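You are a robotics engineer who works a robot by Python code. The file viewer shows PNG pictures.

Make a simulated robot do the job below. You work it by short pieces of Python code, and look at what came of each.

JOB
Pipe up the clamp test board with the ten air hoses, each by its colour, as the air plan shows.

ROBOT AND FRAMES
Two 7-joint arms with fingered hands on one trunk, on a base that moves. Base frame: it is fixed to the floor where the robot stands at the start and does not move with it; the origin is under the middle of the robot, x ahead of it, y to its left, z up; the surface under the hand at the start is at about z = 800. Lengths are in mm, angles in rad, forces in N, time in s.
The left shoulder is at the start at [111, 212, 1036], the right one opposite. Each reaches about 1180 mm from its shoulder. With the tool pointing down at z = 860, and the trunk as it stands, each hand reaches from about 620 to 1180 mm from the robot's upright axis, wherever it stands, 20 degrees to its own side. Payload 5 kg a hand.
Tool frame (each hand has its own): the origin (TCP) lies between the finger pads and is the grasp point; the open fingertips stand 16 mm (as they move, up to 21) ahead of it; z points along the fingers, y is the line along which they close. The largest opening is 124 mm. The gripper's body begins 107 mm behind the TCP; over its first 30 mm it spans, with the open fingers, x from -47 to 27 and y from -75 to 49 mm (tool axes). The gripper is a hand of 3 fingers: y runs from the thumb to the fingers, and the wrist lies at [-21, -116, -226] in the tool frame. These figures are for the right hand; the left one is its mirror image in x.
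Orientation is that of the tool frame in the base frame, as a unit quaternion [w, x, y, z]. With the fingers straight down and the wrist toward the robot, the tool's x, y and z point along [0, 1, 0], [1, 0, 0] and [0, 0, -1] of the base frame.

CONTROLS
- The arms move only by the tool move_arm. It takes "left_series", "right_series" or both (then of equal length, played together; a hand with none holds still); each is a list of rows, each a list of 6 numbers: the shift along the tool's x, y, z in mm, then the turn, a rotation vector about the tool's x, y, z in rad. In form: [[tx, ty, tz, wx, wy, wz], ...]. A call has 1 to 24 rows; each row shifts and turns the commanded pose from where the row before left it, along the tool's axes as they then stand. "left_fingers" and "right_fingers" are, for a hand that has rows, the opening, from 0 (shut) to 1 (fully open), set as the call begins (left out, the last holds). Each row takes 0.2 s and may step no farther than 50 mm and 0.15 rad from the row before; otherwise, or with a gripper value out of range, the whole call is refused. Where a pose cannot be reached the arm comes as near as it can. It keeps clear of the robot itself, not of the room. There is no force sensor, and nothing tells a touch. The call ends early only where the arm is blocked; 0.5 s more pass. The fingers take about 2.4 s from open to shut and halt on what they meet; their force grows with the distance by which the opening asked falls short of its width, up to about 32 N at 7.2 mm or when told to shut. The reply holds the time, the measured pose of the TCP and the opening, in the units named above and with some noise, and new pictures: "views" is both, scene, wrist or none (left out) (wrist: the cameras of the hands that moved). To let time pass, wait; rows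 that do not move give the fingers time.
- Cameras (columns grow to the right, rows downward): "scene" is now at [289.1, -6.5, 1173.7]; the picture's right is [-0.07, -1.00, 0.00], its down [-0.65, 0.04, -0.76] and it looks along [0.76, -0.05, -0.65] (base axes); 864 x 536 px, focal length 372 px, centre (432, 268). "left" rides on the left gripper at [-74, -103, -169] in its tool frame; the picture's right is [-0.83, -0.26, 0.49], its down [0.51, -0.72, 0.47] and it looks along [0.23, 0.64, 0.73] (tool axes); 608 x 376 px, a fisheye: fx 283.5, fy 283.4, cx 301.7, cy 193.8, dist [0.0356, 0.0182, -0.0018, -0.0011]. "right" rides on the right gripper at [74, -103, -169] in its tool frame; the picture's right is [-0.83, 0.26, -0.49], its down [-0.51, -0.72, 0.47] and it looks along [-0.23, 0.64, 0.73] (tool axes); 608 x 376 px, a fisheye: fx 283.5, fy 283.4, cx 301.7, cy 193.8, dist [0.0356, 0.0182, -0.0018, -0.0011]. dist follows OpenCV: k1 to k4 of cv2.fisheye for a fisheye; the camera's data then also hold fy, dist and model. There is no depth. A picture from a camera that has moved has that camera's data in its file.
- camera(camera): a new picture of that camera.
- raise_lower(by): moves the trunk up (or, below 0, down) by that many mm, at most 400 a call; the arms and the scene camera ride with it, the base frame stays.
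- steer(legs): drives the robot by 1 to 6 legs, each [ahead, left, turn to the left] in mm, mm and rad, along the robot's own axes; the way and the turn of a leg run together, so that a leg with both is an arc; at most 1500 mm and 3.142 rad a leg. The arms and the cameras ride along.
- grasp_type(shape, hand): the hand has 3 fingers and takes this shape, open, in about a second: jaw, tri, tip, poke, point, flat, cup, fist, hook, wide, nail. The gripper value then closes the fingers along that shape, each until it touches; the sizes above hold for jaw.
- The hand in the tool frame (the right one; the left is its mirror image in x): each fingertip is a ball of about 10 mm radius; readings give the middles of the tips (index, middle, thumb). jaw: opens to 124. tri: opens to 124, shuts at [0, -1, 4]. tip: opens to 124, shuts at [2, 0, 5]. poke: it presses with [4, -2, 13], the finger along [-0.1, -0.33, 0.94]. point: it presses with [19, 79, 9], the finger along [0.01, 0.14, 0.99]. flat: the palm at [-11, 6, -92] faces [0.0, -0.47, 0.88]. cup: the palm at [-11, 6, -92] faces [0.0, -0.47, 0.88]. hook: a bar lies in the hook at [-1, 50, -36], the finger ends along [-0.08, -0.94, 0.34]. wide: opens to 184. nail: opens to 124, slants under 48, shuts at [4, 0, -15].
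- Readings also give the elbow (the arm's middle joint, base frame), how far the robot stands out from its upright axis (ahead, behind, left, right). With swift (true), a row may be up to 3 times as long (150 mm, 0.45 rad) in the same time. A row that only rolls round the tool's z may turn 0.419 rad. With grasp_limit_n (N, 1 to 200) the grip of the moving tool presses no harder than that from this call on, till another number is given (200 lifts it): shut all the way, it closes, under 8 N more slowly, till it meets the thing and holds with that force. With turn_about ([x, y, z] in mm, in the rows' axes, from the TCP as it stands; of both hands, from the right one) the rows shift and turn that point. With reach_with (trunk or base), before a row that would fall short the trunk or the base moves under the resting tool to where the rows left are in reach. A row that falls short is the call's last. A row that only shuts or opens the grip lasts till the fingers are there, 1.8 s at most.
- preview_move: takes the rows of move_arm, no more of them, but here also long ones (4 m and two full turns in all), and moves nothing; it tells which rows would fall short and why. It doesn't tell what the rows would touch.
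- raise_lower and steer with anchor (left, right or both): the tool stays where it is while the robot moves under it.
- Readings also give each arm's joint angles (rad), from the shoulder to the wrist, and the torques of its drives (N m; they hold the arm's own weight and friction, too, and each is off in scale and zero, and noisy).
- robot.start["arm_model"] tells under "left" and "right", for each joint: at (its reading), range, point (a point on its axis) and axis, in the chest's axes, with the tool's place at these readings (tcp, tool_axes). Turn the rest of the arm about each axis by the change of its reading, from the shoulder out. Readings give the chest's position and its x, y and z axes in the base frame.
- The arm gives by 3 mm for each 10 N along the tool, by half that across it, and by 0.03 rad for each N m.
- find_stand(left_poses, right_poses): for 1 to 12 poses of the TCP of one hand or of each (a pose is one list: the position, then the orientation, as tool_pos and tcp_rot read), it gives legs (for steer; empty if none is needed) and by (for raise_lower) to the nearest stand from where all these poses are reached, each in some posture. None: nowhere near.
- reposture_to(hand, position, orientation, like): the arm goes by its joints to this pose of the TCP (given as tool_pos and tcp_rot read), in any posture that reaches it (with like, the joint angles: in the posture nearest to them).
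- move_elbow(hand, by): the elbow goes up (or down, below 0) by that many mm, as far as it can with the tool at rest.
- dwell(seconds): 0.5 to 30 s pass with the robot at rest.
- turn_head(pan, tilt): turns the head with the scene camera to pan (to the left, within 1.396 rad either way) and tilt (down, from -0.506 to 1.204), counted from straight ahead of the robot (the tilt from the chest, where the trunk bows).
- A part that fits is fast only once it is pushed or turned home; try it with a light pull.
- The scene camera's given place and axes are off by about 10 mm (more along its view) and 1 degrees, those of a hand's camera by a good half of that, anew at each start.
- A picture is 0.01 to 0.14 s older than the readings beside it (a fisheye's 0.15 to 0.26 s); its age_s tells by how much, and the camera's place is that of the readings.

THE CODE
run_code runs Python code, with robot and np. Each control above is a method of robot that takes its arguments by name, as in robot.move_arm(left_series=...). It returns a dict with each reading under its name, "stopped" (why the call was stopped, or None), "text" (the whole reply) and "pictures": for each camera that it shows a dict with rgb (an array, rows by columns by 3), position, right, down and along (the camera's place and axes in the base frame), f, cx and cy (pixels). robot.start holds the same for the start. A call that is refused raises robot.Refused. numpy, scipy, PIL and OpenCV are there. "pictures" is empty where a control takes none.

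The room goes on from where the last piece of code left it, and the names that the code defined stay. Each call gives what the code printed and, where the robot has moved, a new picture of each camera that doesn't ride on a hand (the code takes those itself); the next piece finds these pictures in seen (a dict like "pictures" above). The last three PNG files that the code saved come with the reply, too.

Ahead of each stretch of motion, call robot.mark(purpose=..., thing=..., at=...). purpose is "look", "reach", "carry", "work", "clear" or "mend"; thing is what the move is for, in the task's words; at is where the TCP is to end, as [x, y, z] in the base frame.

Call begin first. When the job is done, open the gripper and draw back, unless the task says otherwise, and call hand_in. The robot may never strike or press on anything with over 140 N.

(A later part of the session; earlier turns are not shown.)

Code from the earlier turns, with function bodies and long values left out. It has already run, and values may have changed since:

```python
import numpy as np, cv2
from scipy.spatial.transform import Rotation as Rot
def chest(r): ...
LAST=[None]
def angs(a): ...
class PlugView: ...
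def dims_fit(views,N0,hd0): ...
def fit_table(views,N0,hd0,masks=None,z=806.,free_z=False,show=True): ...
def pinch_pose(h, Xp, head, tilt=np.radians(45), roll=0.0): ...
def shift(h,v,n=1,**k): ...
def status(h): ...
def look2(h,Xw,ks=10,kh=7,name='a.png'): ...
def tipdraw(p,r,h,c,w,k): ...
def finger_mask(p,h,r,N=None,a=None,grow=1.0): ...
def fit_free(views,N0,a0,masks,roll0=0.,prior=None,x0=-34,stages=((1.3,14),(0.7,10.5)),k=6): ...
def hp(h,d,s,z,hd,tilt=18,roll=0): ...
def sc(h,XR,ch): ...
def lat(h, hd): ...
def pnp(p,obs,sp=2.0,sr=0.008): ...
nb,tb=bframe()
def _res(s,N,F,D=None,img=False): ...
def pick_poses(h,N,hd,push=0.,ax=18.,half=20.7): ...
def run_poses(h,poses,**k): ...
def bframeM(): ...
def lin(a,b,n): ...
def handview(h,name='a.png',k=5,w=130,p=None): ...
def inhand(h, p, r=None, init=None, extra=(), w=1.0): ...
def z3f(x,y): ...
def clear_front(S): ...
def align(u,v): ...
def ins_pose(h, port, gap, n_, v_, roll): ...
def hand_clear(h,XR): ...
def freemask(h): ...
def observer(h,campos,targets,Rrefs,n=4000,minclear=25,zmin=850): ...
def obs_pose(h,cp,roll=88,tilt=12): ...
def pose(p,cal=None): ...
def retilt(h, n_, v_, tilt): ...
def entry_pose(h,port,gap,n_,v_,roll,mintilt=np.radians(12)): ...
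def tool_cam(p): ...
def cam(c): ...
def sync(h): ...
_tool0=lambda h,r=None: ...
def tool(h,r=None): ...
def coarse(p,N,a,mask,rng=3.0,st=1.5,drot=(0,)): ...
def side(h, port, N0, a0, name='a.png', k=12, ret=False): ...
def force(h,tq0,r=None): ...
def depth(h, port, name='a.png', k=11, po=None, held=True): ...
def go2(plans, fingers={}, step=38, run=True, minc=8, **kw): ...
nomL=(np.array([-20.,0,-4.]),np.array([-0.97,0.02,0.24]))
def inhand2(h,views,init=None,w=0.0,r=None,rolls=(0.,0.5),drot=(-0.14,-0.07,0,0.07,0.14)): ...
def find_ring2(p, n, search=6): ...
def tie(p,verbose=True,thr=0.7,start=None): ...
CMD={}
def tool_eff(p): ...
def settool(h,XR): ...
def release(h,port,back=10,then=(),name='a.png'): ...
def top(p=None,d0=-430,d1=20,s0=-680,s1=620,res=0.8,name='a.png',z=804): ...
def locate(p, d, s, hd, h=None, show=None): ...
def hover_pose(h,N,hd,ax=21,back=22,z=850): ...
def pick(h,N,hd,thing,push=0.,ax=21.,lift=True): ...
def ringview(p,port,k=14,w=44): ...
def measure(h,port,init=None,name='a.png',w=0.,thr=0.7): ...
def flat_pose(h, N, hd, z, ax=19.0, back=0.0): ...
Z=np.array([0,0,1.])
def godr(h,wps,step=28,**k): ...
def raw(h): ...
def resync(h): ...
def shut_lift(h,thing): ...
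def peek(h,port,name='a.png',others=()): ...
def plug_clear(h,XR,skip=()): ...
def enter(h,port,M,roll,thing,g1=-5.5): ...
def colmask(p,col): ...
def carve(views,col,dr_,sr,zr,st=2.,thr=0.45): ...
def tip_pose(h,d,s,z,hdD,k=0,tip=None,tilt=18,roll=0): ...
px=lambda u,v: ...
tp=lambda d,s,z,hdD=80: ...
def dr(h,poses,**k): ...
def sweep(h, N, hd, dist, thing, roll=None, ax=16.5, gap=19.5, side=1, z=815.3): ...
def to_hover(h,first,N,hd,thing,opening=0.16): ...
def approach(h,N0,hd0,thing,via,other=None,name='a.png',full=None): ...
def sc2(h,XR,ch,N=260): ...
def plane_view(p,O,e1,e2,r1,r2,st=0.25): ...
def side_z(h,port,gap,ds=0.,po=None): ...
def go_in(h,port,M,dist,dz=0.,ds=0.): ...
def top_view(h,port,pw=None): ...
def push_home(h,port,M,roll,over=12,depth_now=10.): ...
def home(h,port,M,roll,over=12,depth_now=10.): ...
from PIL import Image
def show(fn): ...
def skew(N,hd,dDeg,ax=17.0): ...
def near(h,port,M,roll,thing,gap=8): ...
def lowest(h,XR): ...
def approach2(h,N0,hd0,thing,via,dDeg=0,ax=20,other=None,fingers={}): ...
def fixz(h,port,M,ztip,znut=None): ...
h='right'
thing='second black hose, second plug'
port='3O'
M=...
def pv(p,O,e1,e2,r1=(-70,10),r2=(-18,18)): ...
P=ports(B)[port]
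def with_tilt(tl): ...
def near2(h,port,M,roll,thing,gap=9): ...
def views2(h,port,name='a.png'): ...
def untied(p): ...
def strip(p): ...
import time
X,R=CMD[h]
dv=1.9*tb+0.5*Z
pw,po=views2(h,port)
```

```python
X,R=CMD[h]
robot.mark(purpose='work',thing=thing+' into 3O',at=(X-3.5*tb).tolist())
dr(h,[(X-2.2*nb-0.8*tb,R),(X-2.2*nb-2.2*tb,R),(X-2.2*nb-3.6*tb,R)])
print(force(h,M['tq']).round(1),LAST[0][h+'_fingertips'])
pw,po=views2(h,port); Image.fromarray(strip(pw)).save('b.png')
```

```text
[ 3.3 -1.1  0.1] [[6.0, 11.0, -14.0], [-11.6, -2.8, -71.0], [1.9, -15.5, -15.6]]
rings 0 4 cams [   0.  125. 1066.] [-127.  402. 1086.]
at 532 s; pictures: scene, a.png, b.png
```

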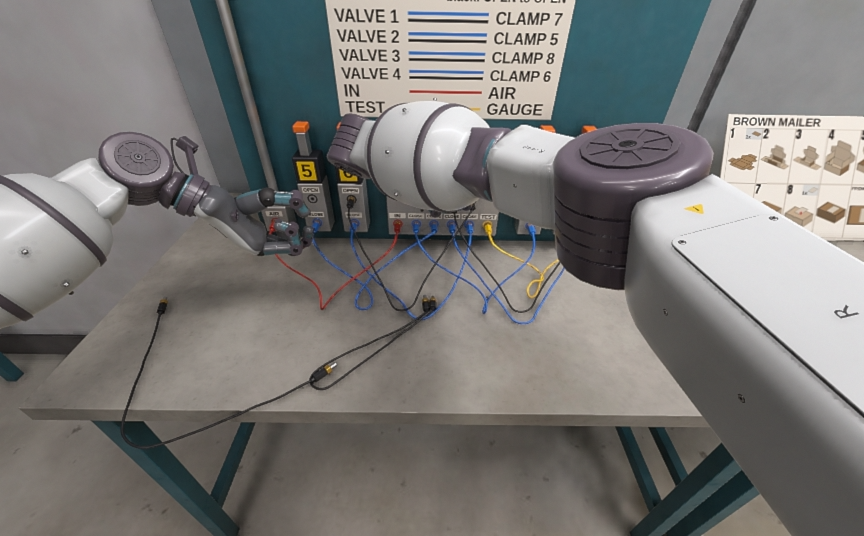

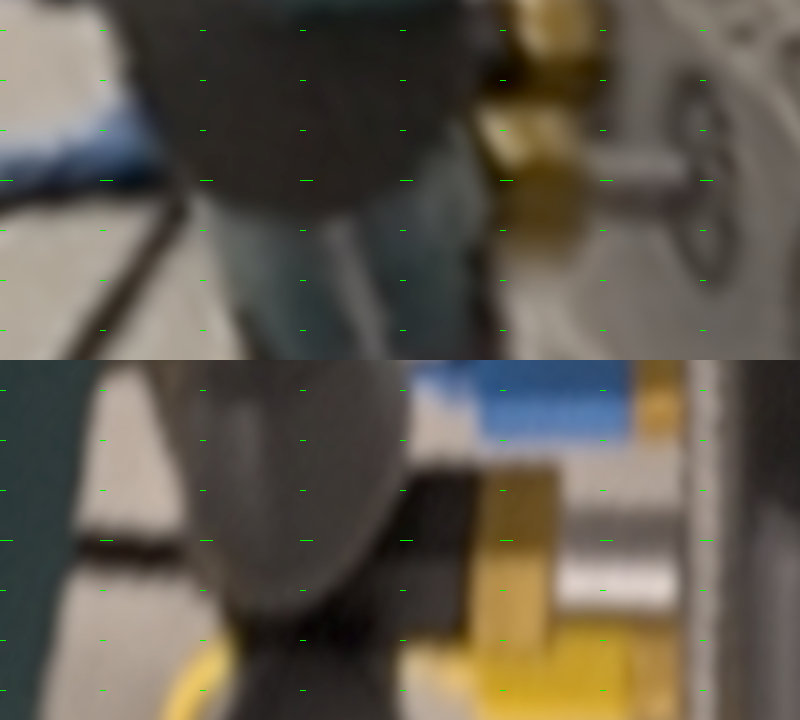

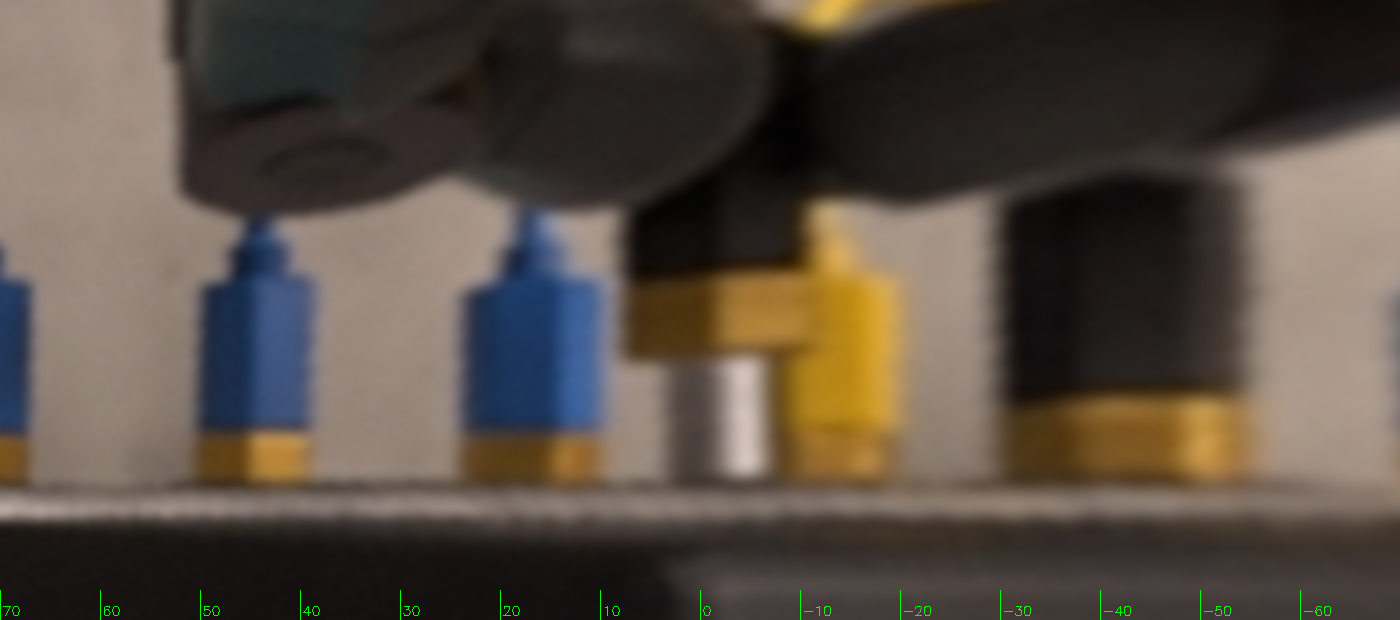

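```python
X,R=CMD[h]
dr(h,[(X+0.6*tb+1.0*Z+0.3*nb,R),(X+1.2*tb+2.0*Z+0.8*nb,R)])
print(force(h,M['tq']).round(1),LAST[0][h+'_fingertips'])
pw,po=views2(h,port); Image.fromarray(strip(pw)).save('b.png')
Image.fromarray(pv(po,P,nb,Z,(-60,20),(-25,35))).save('c.png')
```

```text
[ 3.3 -0.1  1.4] [[6.0, 11.0, -14.0], [-11.6, -2.8, -71.0], [1.9, -15.5, -15.6]]
rings 0 4 cams [   1.  125. 1067.] [-127.  402. 1086.]
at 533 s; pictures: scene, a.png, b.png, c.png
```

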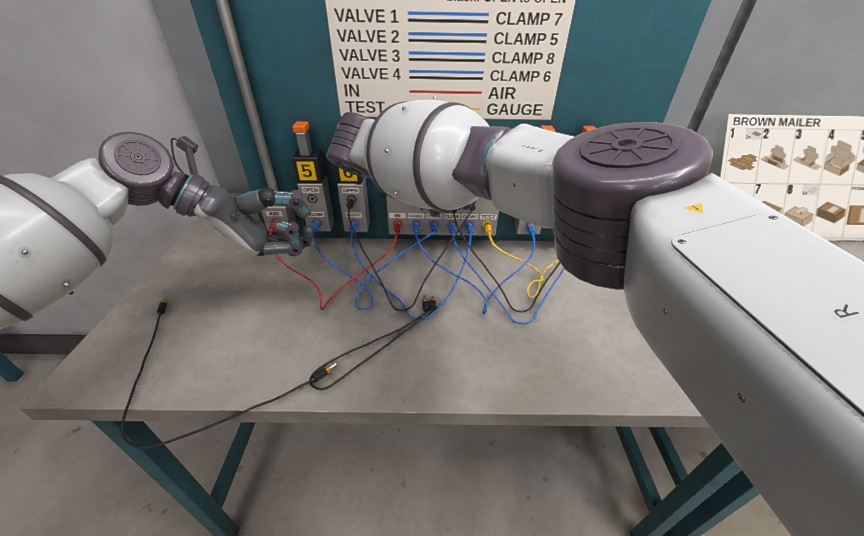

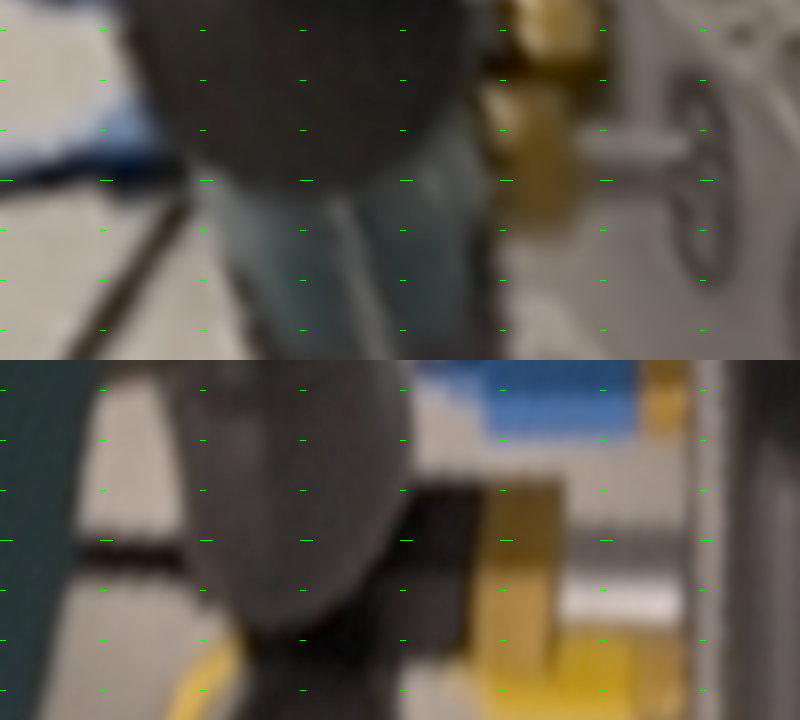

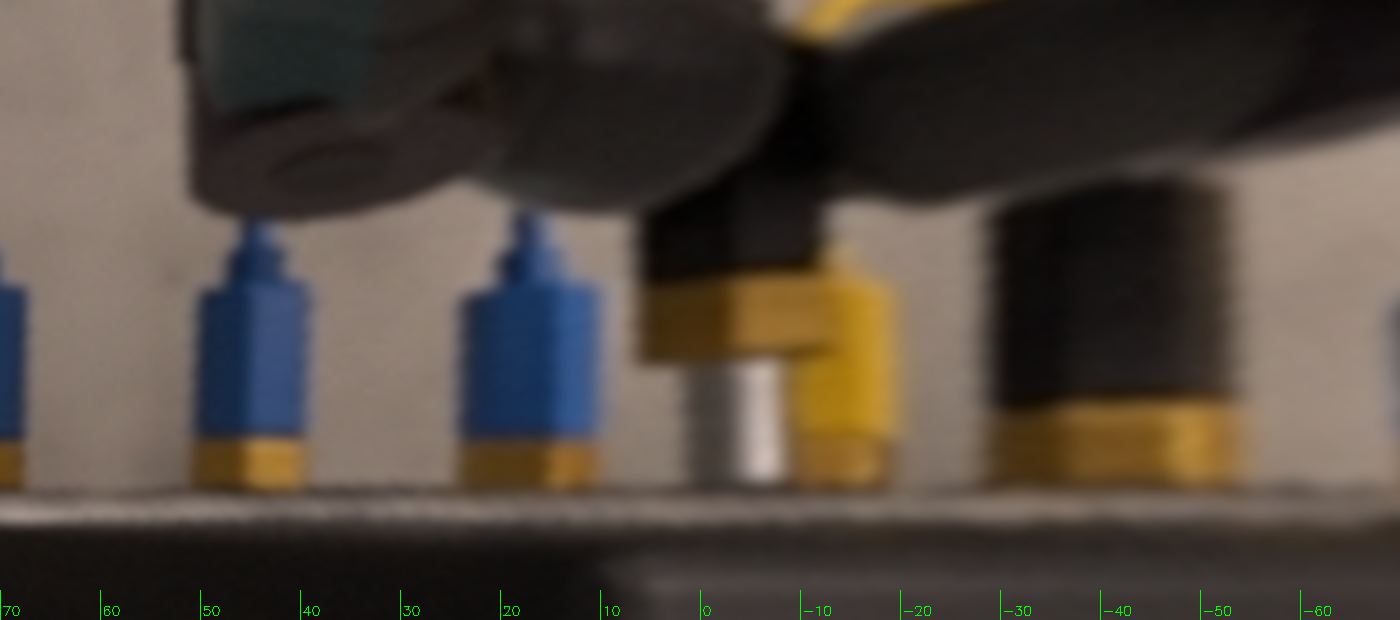

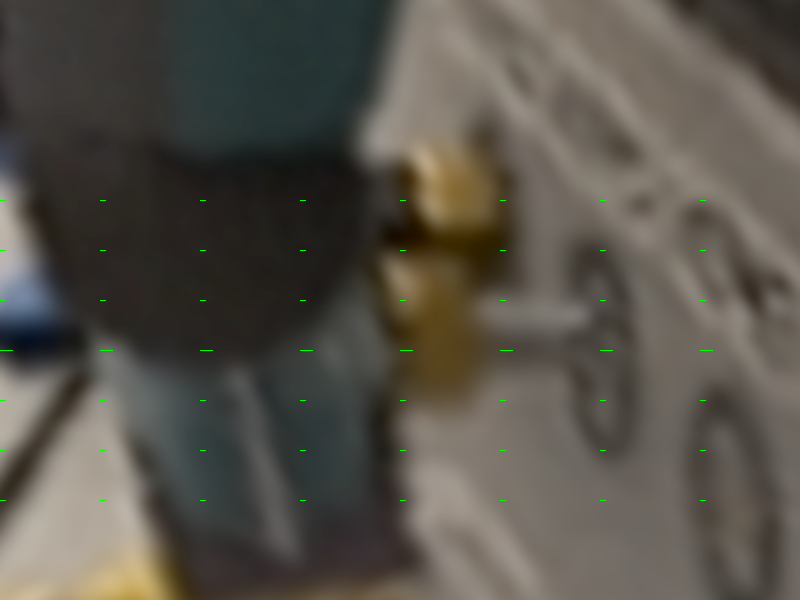

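```python
X,R=CMD[h]
dr(h,[(X+1.2*tb-0.2*Z+0.3*nb,R),(X+2.4*tb-0.4*Z+0.7*nb,R)])
print(force(h,M['tq']).round(1),LAST[0][h+'_fingertips'],LAST[0][h+'_joint angles'])
Xr,Rr=LAST[0][h+'_raw']; print('raw',(bframeM()@(Xr+Rr@(M['n']+14*M['v'])-P)).round(1),'cmd',(bframeM()@(CMD[h][0]+CMD[h][1]@(M['n']+14*M['v'])-P)).round(1))
pw,po=views2(h,port); Image.fromarray(strip(pw)).save('b.png')
```

```text
[6.9 0.7 0.4] [[6.0, 11.0, -14.0], [-11.6, -2.8, -71.0], [1.9, -15.5, -15.6]] [2.121, -0.024, -1.82, 0.803, 0.918, -1.951, 2.421]
raw [3.9 1.7 5. ] cmd [ 6.3 -1.2  4. ]
rings 0 4 cams [   1.  127. 1067.] [-127.  401. 1086.]
at 534 s; pictures: scene, a.png, b.png
```

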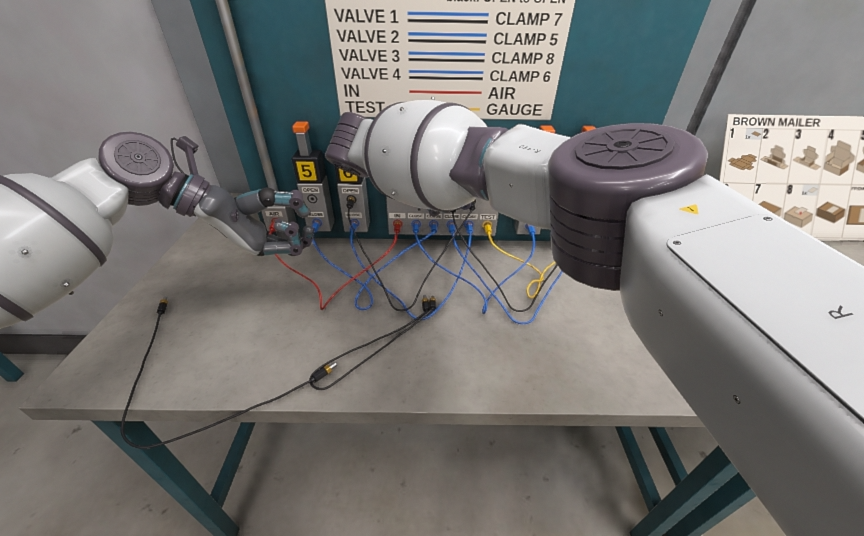

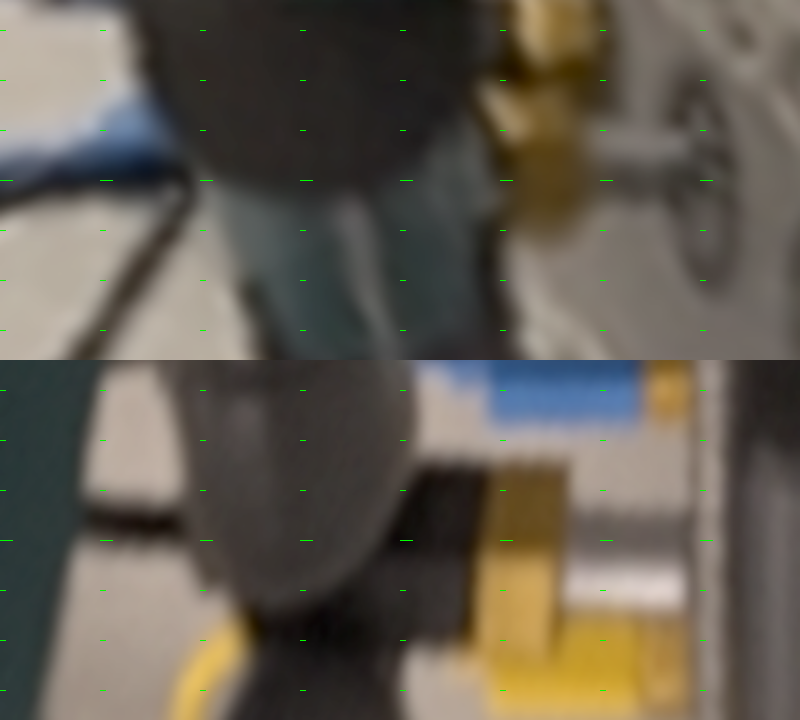

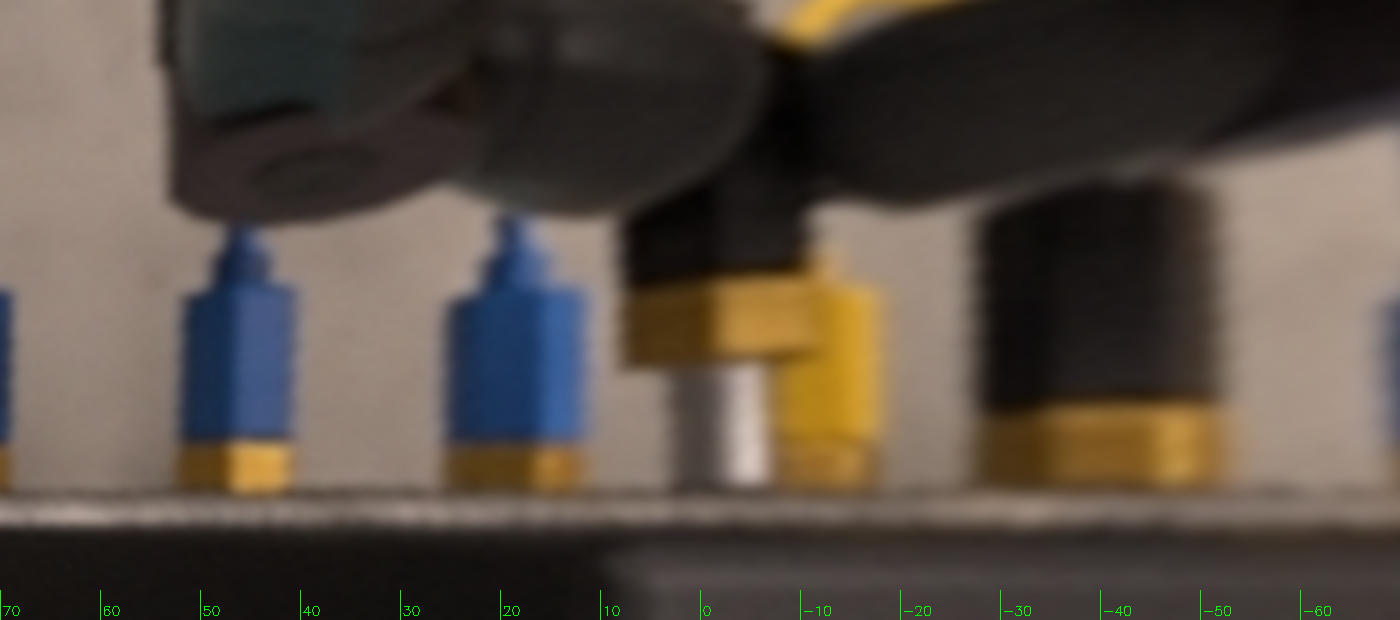

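```python
X,R=CMD[h]
dr(h,[(X-4.5*nb,R),(X-4.5*nb+0.4*tb-1.5*Z,R)])
time.sleep(0.5)
print(force(h,M['tq']).round(1),LAST[0][h+'_fingertips'])
Xr,Rr=LAST[0][h+'_raw']; print('raw',(bframeM()@(Xr+Rr@(M['n']+14*M['v'])-P)).round(1),'cmd',(bframeM()@(CMD[h][0]+CMD[h][1]@(M['n']+14*M['v'])-P)).round(1))
def avgviews(n=4):
    A=[];Bv=[]
    for i in range(n):
        po=cam('left' if h=='right' else 'right'); tie(po,verbose=False); A.append(pv(po,P,nb,Z,(-50,30),(-18,18)).astype(float))
    pw=cam(h); Image.fromarray(np.mean(A,0).astype(np.uint8)).resize((1600,720),Image.BICUBIC).save('a.png'); Image.fromarray(strip(pw)).save('b.png')
avgviews()
```

```text
[ 0.3 -0.8 -0.9] [[6.3, 11.2, -15.3], [-11.6, -2.8, -71.0], [3.3, -15.1, -15.6]]
raw [1.5 2.  2.8] cmd [ 1.8 -0.8  2.5]
at 535 s; pictures: scene, a.png, b.png
```

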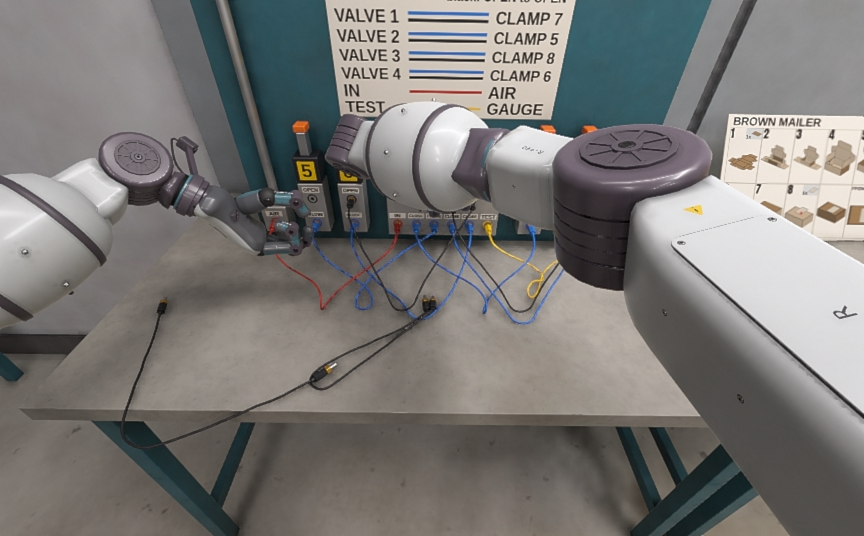

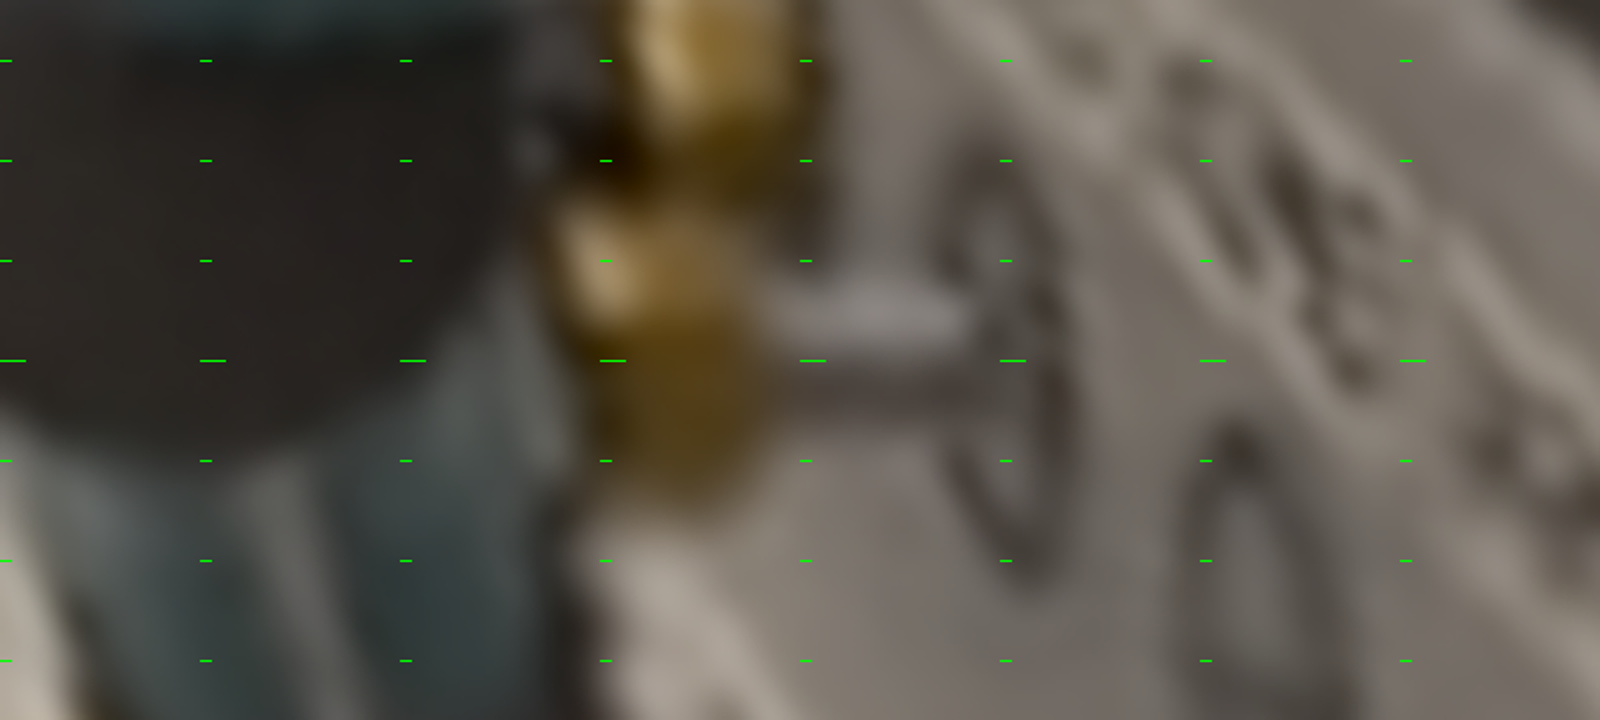

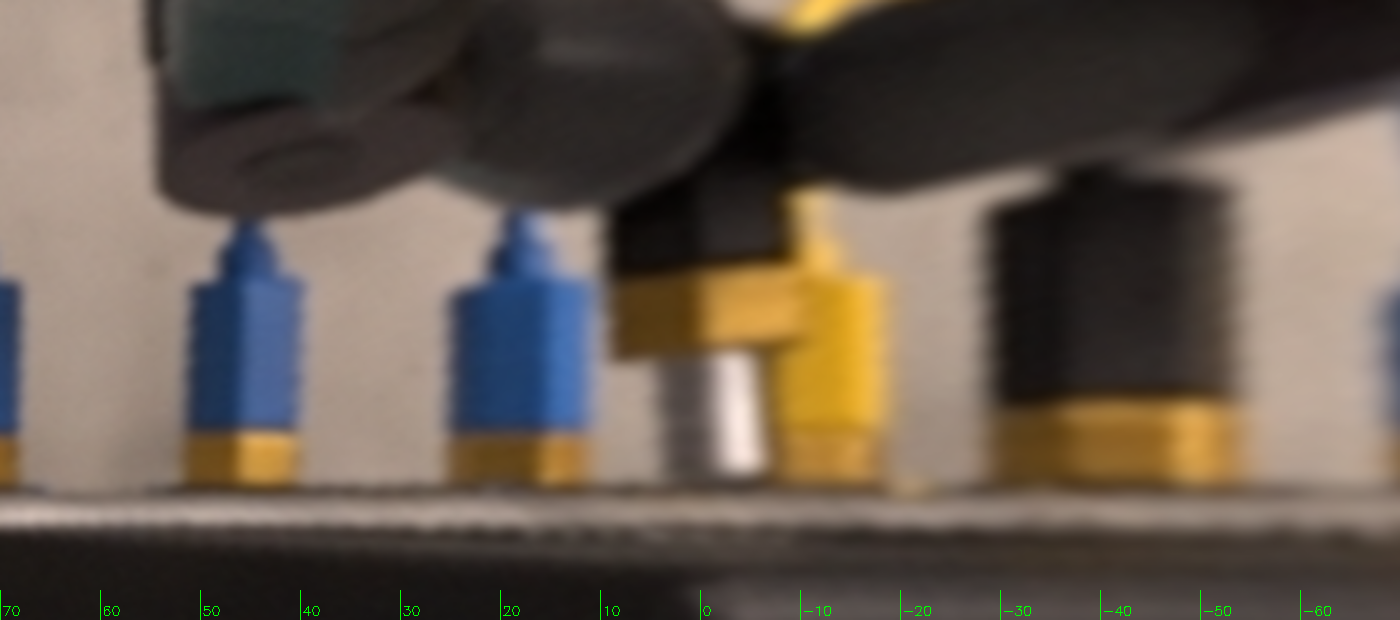

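```python
X,R=CMD[h]; dv=1.0*tb+0.1*Z
dr(h,[(X+dv-0.3*nb,R),(X+dv+2*nb,R),(X+dv+5*nb,R)])
print(force(h,M['tq']).round(1),LAST[0][h+'_fingertips'])
avgviews(2)
```

```text
[ 3.1 -0.4 -0.4] [[6.3, 11.2, -15.3], [-11.6, -2.8, -71.0], [3.3, -15.1, -15.6]]
at 536 s; pictures: scene, a.png, b.png
```

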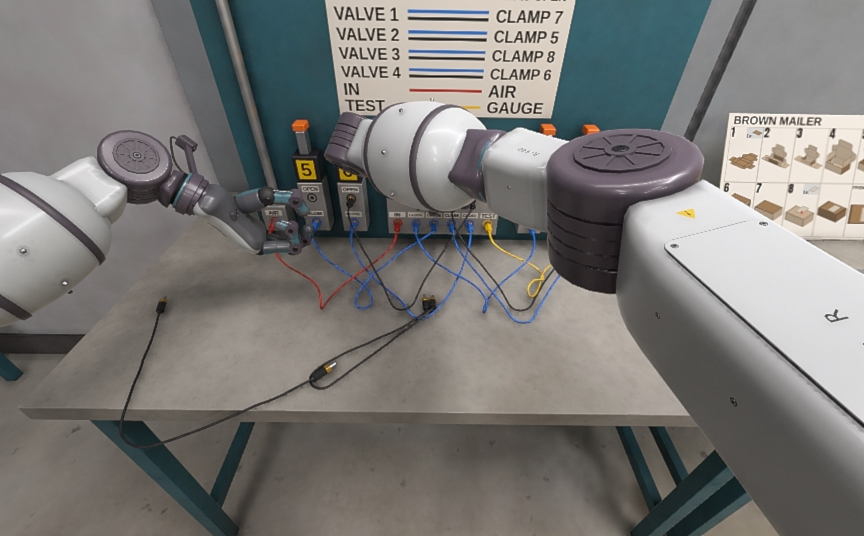

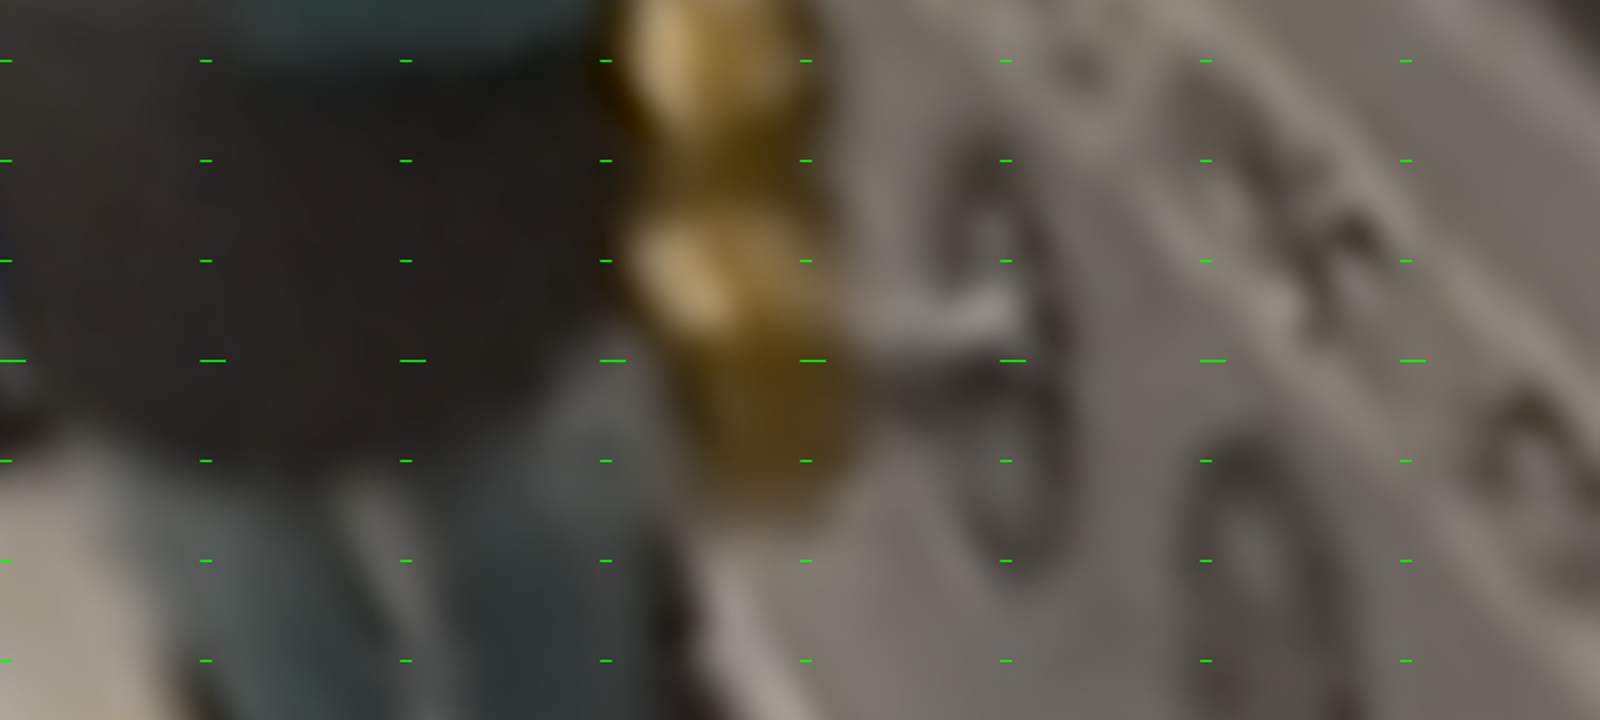

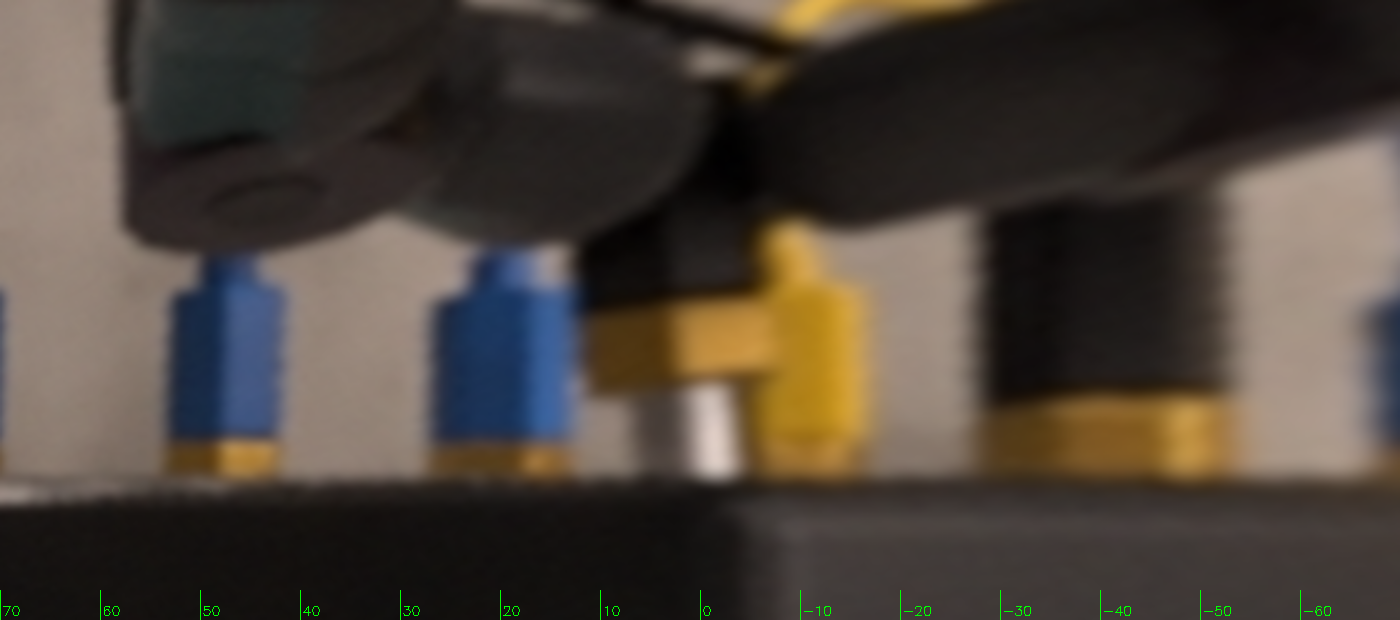

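```python
def push2(h,port,M,yawfix,dtilt,depth_now=10,over=12,lat_th=0.6):
    X,R=CMD[h]; tp_=M['n']+11*M['v']; pin=M['n']-22*M['v']
    R1=Rot.from_rotvec(np.radians(yawfix)*Z).as_matrix()@R; X1=X+R@tp_-R1@tp_
    R2=max((R1@Rot.from_rotvec([0,sg*np.radians(dtilt),0]).as_matrix() for sg in (1,-1)),key=lambda Q:(Q.T@nb)[2]); X2=X1+R1@pin-R2@pin
    th=-R2[:,1]
    print('clear at seat',hand_clear(h,(X2+(depth_now+4)*nb,R2)),plug_clear(h,(X2+depth_now*nb,R2)))
    robot.mark(purpose='work',thing=M['thing']+' into '+port,at=(X2+depth_now*nb).tolist())
    Ea=(X2+3*nb,R2); Em=(X2+(depth_now+0.5)*nb+0.5*lat_th*th,R2)
    dr(h,lin(CMD[h],Ea,2)+[Em],grasp_limit_n=32)
    F=force(h,M['tq']); print('half way: F',F.round(1))
    la=np.clip(-0.45*F[1],-2,2)*tb+np.clip(-0.35*(F[2]-1),-1.5,1.5)*Z
    r=dr(h,lin((Em[0]+la,R2),(X2+(depth_now-1.5+over)*nb+la+lat_th*th,R2),3))
    F=force(h,M['tq']); print('pushed: F',F.round(1),r[h+'_fingertips'][0],r[h+'_fingertips'][2])
push2(h,port,M,4,2.5,lat_th=1.2)
avgviews(2)
```

```text
clear at seat [ 26.   6. 120.] {'4O': 6.8, '2C': 38.3}
half way: F [13.3  2.5 -0.3]
pushed: F [23.4  1.9  1.7] [6.7, 11.6, -13.2] [-0.5, -12.9, -17.0]
at 538 s; pictures: scene, a.png, b.png
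```

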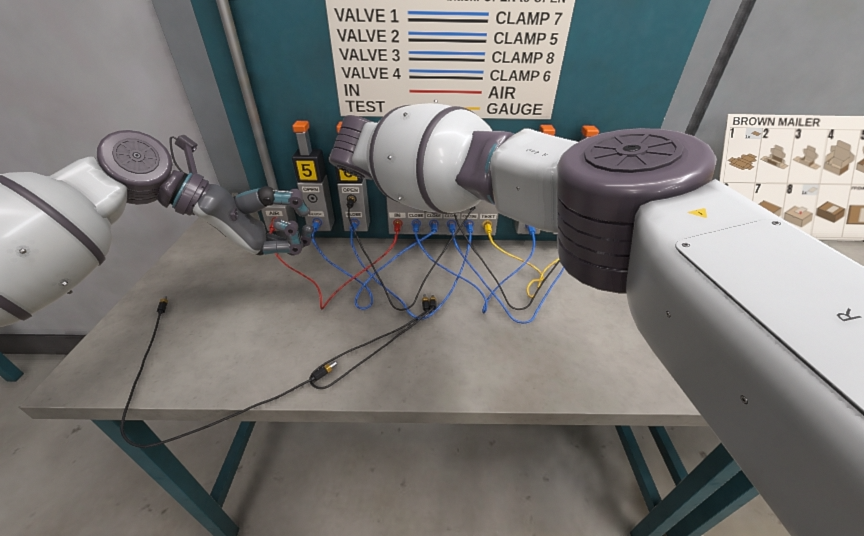

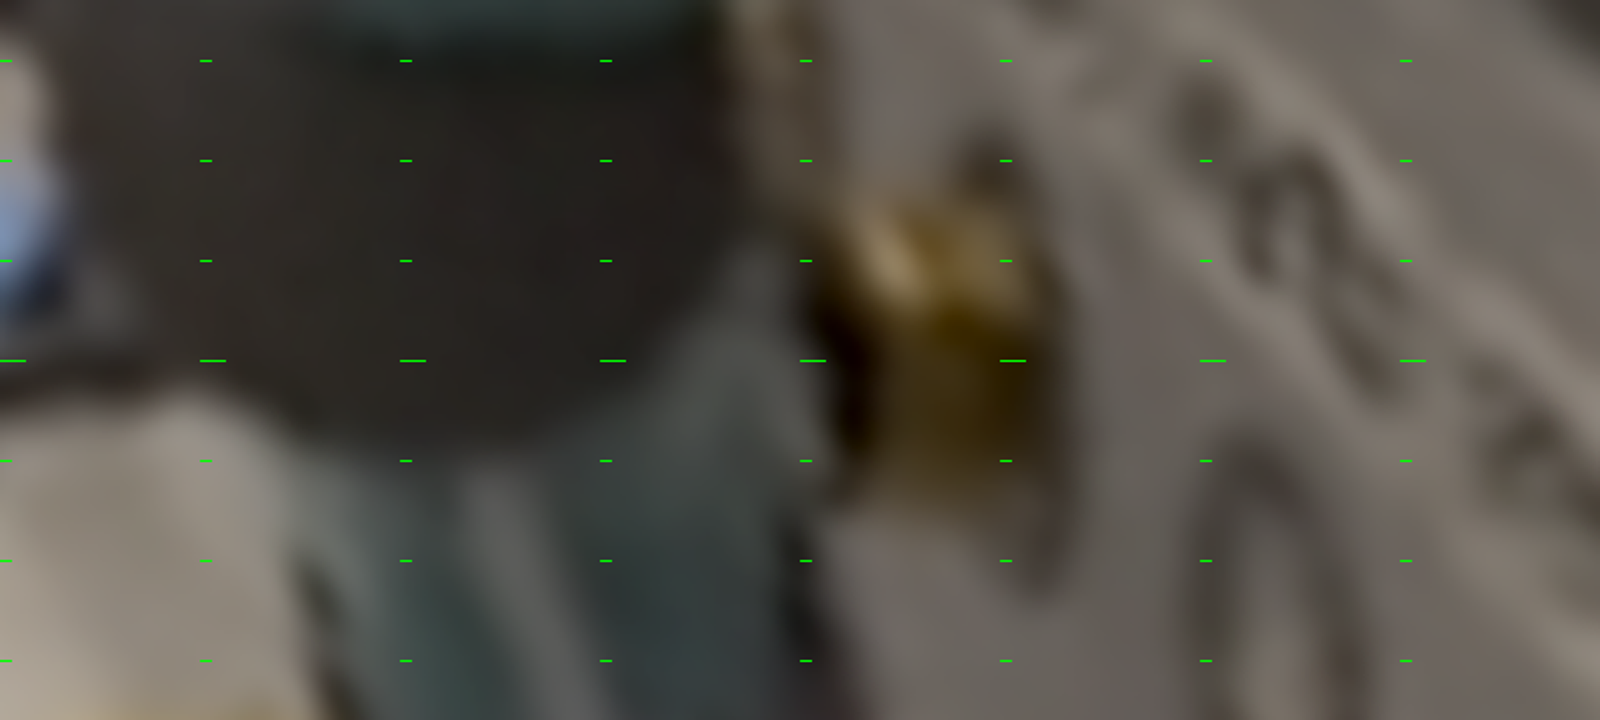

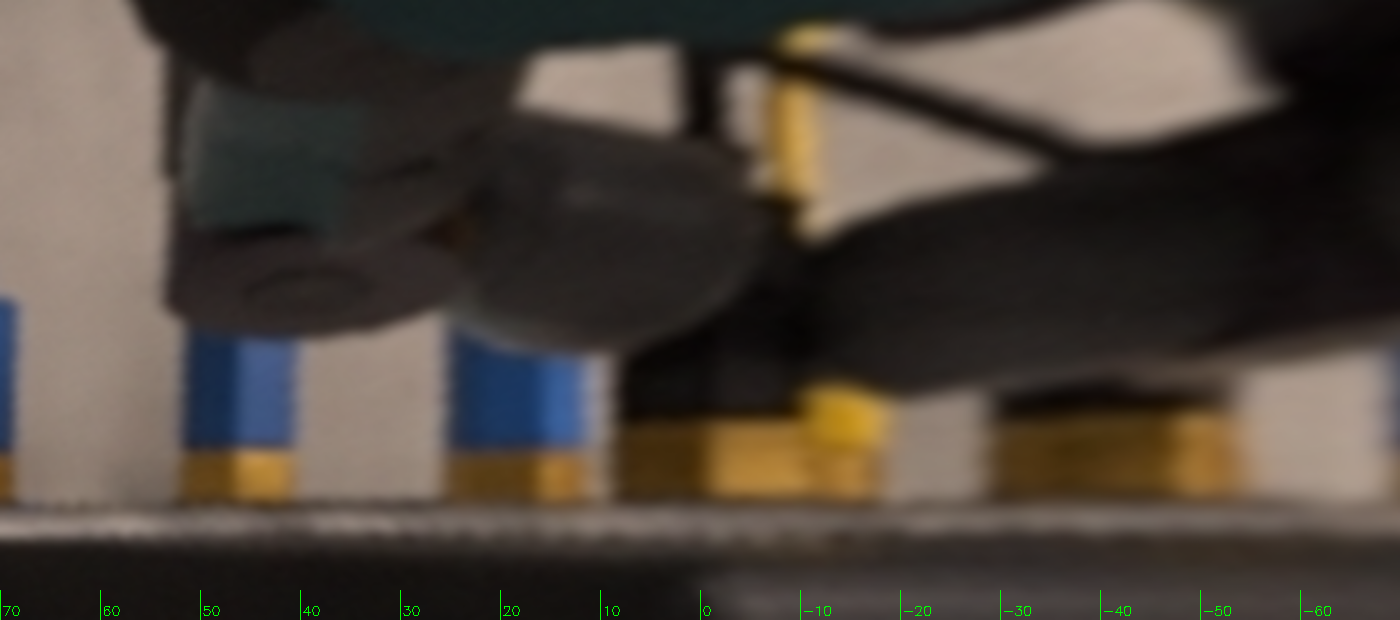

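```python
release(h,port,back=10.5)
```

```text
unloaded F [-3.8 -1.3 -1.5] opened 21.2
  depth: nut 0.5 mm before the face, pitch 3, cost 1.71
  depth: nut -0.0 mm before the face, pitch 7, cost 2.26
at 541 s; pictures: scene, a.png
```

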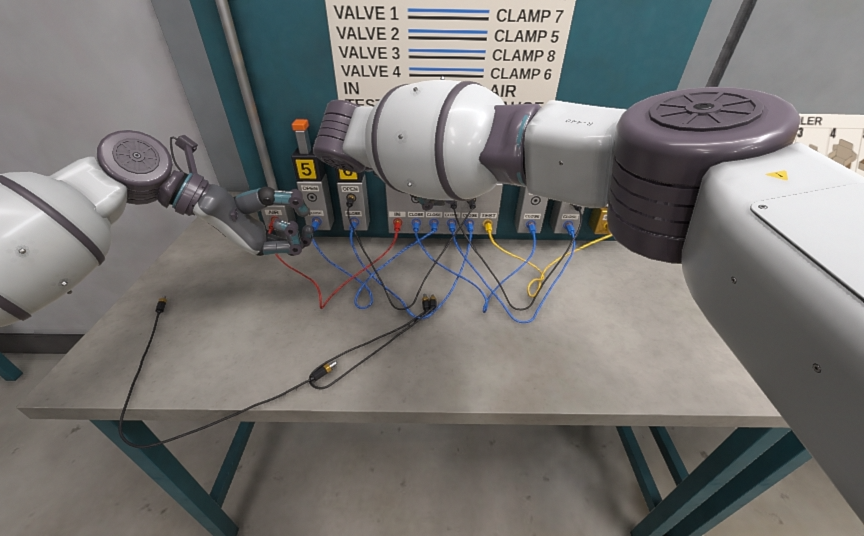

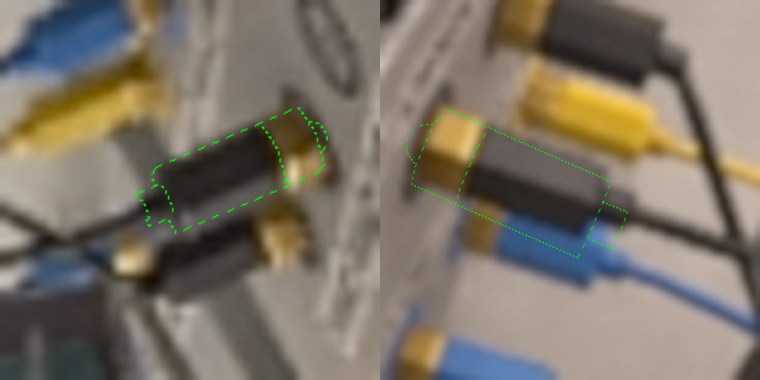

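```python
CMD[h]=LAST[0][h+'_raw']; settool(h,CMD[h])
ps=cam('scene'); print(tie(ps))
B2,hB2=locate(ps,-185,558,20); B1,hB1=locate(ps,-340,192,-50)
top(ps,-450,-100,-60,660,0.5,'a.png')
ch=chest(LAST[0])
for hdD in (-10,0,10,20,30):
    print(hdD, sc2('left',hp('left',-205,551,812,hdD,18,0),ch), sc2('left',hp('left',-225,545,850,hdD,18,0),ch))
for pos in ((-260,620,1120),(-250,720,1140),(-280,700,1050),(-270,790,1070)):
    print(pos,[sc2('left',hp('left',*pos,hdD,18,rl),ch) for hdD,rl in ((0,0),(0,-30),(0,-55),(-30,-30))])
for rl in (-20,-30,-45):
    E=ins_pose('left','5O',-14,*nomL,rl); print('5O',rl,hand_clear('left',E),plug_clear('left',E),sc2('left',E,ch))
    E=ins_pose('left','2O',-14,*nomL,rl); print('2O',rl,hand_clear('left',E),plug_clear('left',E),sc2('left',E,ch))
```

```text
scene rings ['5O', '7O'] rms 0.00 cal [  0.9 -11.5  12.3] [ 0.18  0.52 -0.7 ]
[({'position': array([ 151.1, -166.9, 1323.9]), 'right': array([ 0.16, -0.99,  0.  ]), 'down': array([-0.62, -0.1 , -0.78]), 'along': array([ 0.77,  0.13, -0.63]), 'f': 372.3, 'cx': 432.0, 'cy': 268.0, 'age_s': 0.035, 'rgb': array([[[144, 140, 141],
        [144, 140, 141],
        [142, 139, 140],
        ...,
        [145, 145, 144],
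        [146, 145, 144],
        [147, 147, 145]],

       [[142, 140, 140],
        [142, 139, 139],
        [142, 140, 139],
        ...,
        [145, 144, 143],
        [146, 145, 143],
        [145, 145, 143]],

       [[141, 138, 138],
        [141, 139, 139],
        [141, 139, 138],
        ...,
        [145, 145, 143],
        [145, 145, 143],
        [145, 146, 144]],

       ...,

       [[128, 121, 114],
        [128, 121, 115],
        [127, 119, 113],
        ...,
        [147, 138, 126],
        [149, 140, 127],
        [146, 138, 125]],

       [[128, 121, 114],
        [128, 121, 114],
        [129, 122, 116],
        ...,
        [146, 137, 125],
        [147, 139, 125],
        [147, 141, 126]],

       [[127, 120, 113],
        [128, 121, 113],
        [128, 121, 113],
        ...,
        [144, 135, 123],
        [140, 132, 119],
        [139, 132, 118]]], shape=(536, 864, 3), dtype=uint8), 'name': 'scene', 'cal': array([  0.9 , -11.54,  12.31,   0.  ,   0.01,  -0.01])}, '5O', array([311.49, 196.83]), 0.9307366013526917), ({'position': array([ 151.1, -166.9, 1323.9]), 'right': array([ 0.16, -0.99,  0.  ]), 'down': array([-0.62, -0.1 , -0.78]), 'along': array([ 0.77,  0.13, -0.63]), 'f': 372.3, 'cx': 432.0, 'cy': 268.0, 'age_s': 0.035, 'rgb': array([[[144, 140, 141],
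        [144, 140, 141],
        [142, 139, 140],
        ...,
        [145, 145, 144],
        [146, 145, 144],
        [147, 147, 145]],

       [[142, 140, 140],
        [142, 139, 139],
        [142, 140, 139],
        ...,
        [145, 144, 143],
        [146, 145, 143],
        [145, 145, 143]],

       [[141, 138, 138],
        [141, 139, 139],
        [141, 139, 138],
        ...,
        [145, 145, 143],
        [145, 145, 143],
        [145, 146, 144]],

       ...,

       [[128, 121, 114],
        [128, 121, 115],
        [127, 119, 113],
        ...,
        [147, 138, 126],
        [149, 140, 127],
        [146, 138, 125]],

       [[128, 121, 114],
        [128, 121, 114],
        [129, 122, 116],
        ...,
        [146, 137, 125],
        [147, 139, 125],
        [147, 141, 126]],

       [[127, 120, 113],
        [128, 121, 113],
        [128, 121, 113],
        ...,
        [144, 135, 123],
        [140, 132, 119],
        [139, 132, 118]]], shape=(536, 864, 3), dtype=uint8), 'name': 'scene', 'cal': array([  0.9 , -11.54,  12.31,   0.  ,   0.01,  -0.01])}, '7O', array([535.19, 200.2 ]), 0.9165919423103333)]
plug at [-192.   553.9  806. ] heading 18.3 cost 0.34
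plug at [-343.8  194.   806. ] heading -39.2 cost 1.94
-10 0.54 0.52
0 0.45 0.4
10 0.27 0.31
20 0.23 0.2
30 0.13 0.07
(-260, 620, 1120) [0.44, 0.56, 0.6, 0.61]
(-250, 720, 1140) [0.49, 0.55, 0.51, 0.56]
(-280, 700, 1050) [0.56, 0.66, 0.66, 0.69]
(-270, 790, 1070) [0.61, 0.64, 0.54, 0.66]
5O -20 [ 16.   6. 126.] {'6O': 33.7} 0.58
2O -20 [ 16.   5. 126.] {'3O': 7.8, '4O': 29.7} 0.51
5O -30 [ 16.   6. 119.] {} 0.69
2O -30 [ 16.   5. 119.] {'3O': 13.6, '1C': 36.9, '4O': 38.2} 0.51
5O -45 [ 16.   5. 109.] {'AIR': 37.5} 0.77
2O -45 [ 16.   5. 109.] {'3O': 20.0, '1C': 26.9, 'IN': 33.9} 0.55
at 541 s; pictures: a.png
```

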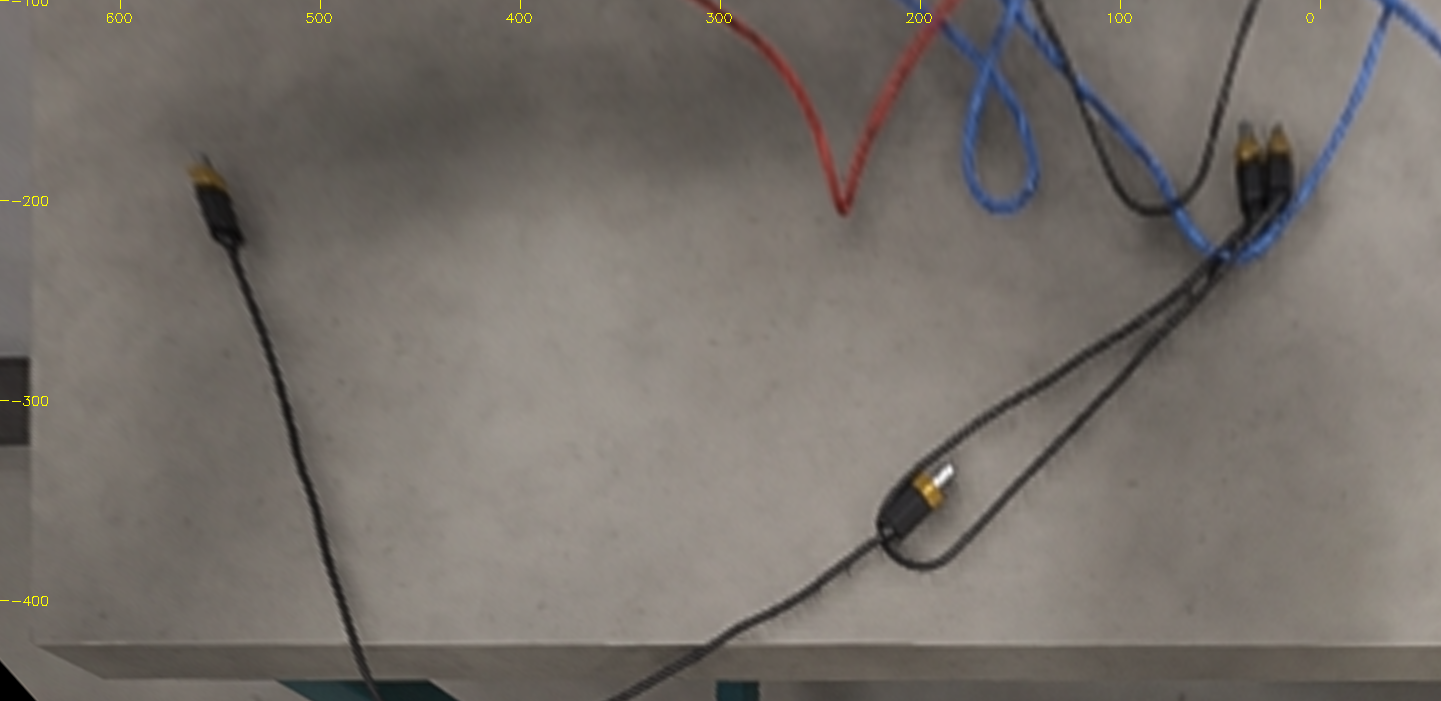

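```python
h='left'; thing='third black hose, first plug'
N,hd,p=approach2(h,B2,hB2,thing,[hp(h,-235,440,915,5,16,-42)],dDeg=-7,ax=20,other={'right':[hp('right',-130,-10,990,8,17,15),obs_pose('right',(-125,-140,1085))]})
```

```text
left rows 17 clear board/parts/bench [158. 127.  39.]
right rows 17 clear board/parts/bench [ 86.  64. 111.]
between arms 80
left err [-0.9 -0.7 -2.4] q [ 1.73  1.04 -1.34  1.69  0.74 -1.88  2.56] open 20.5
right err [3.3 2.9 1.2] q [ 1.67  0.7  -1.07  1.63  1.72 -1.02  2.5 ] open 20.8
left no rings
plug at [-192.2  553.1  806. ] heading 18.4 cost 0.37
at 545 s; pictures: scene, a.png, b.png
```

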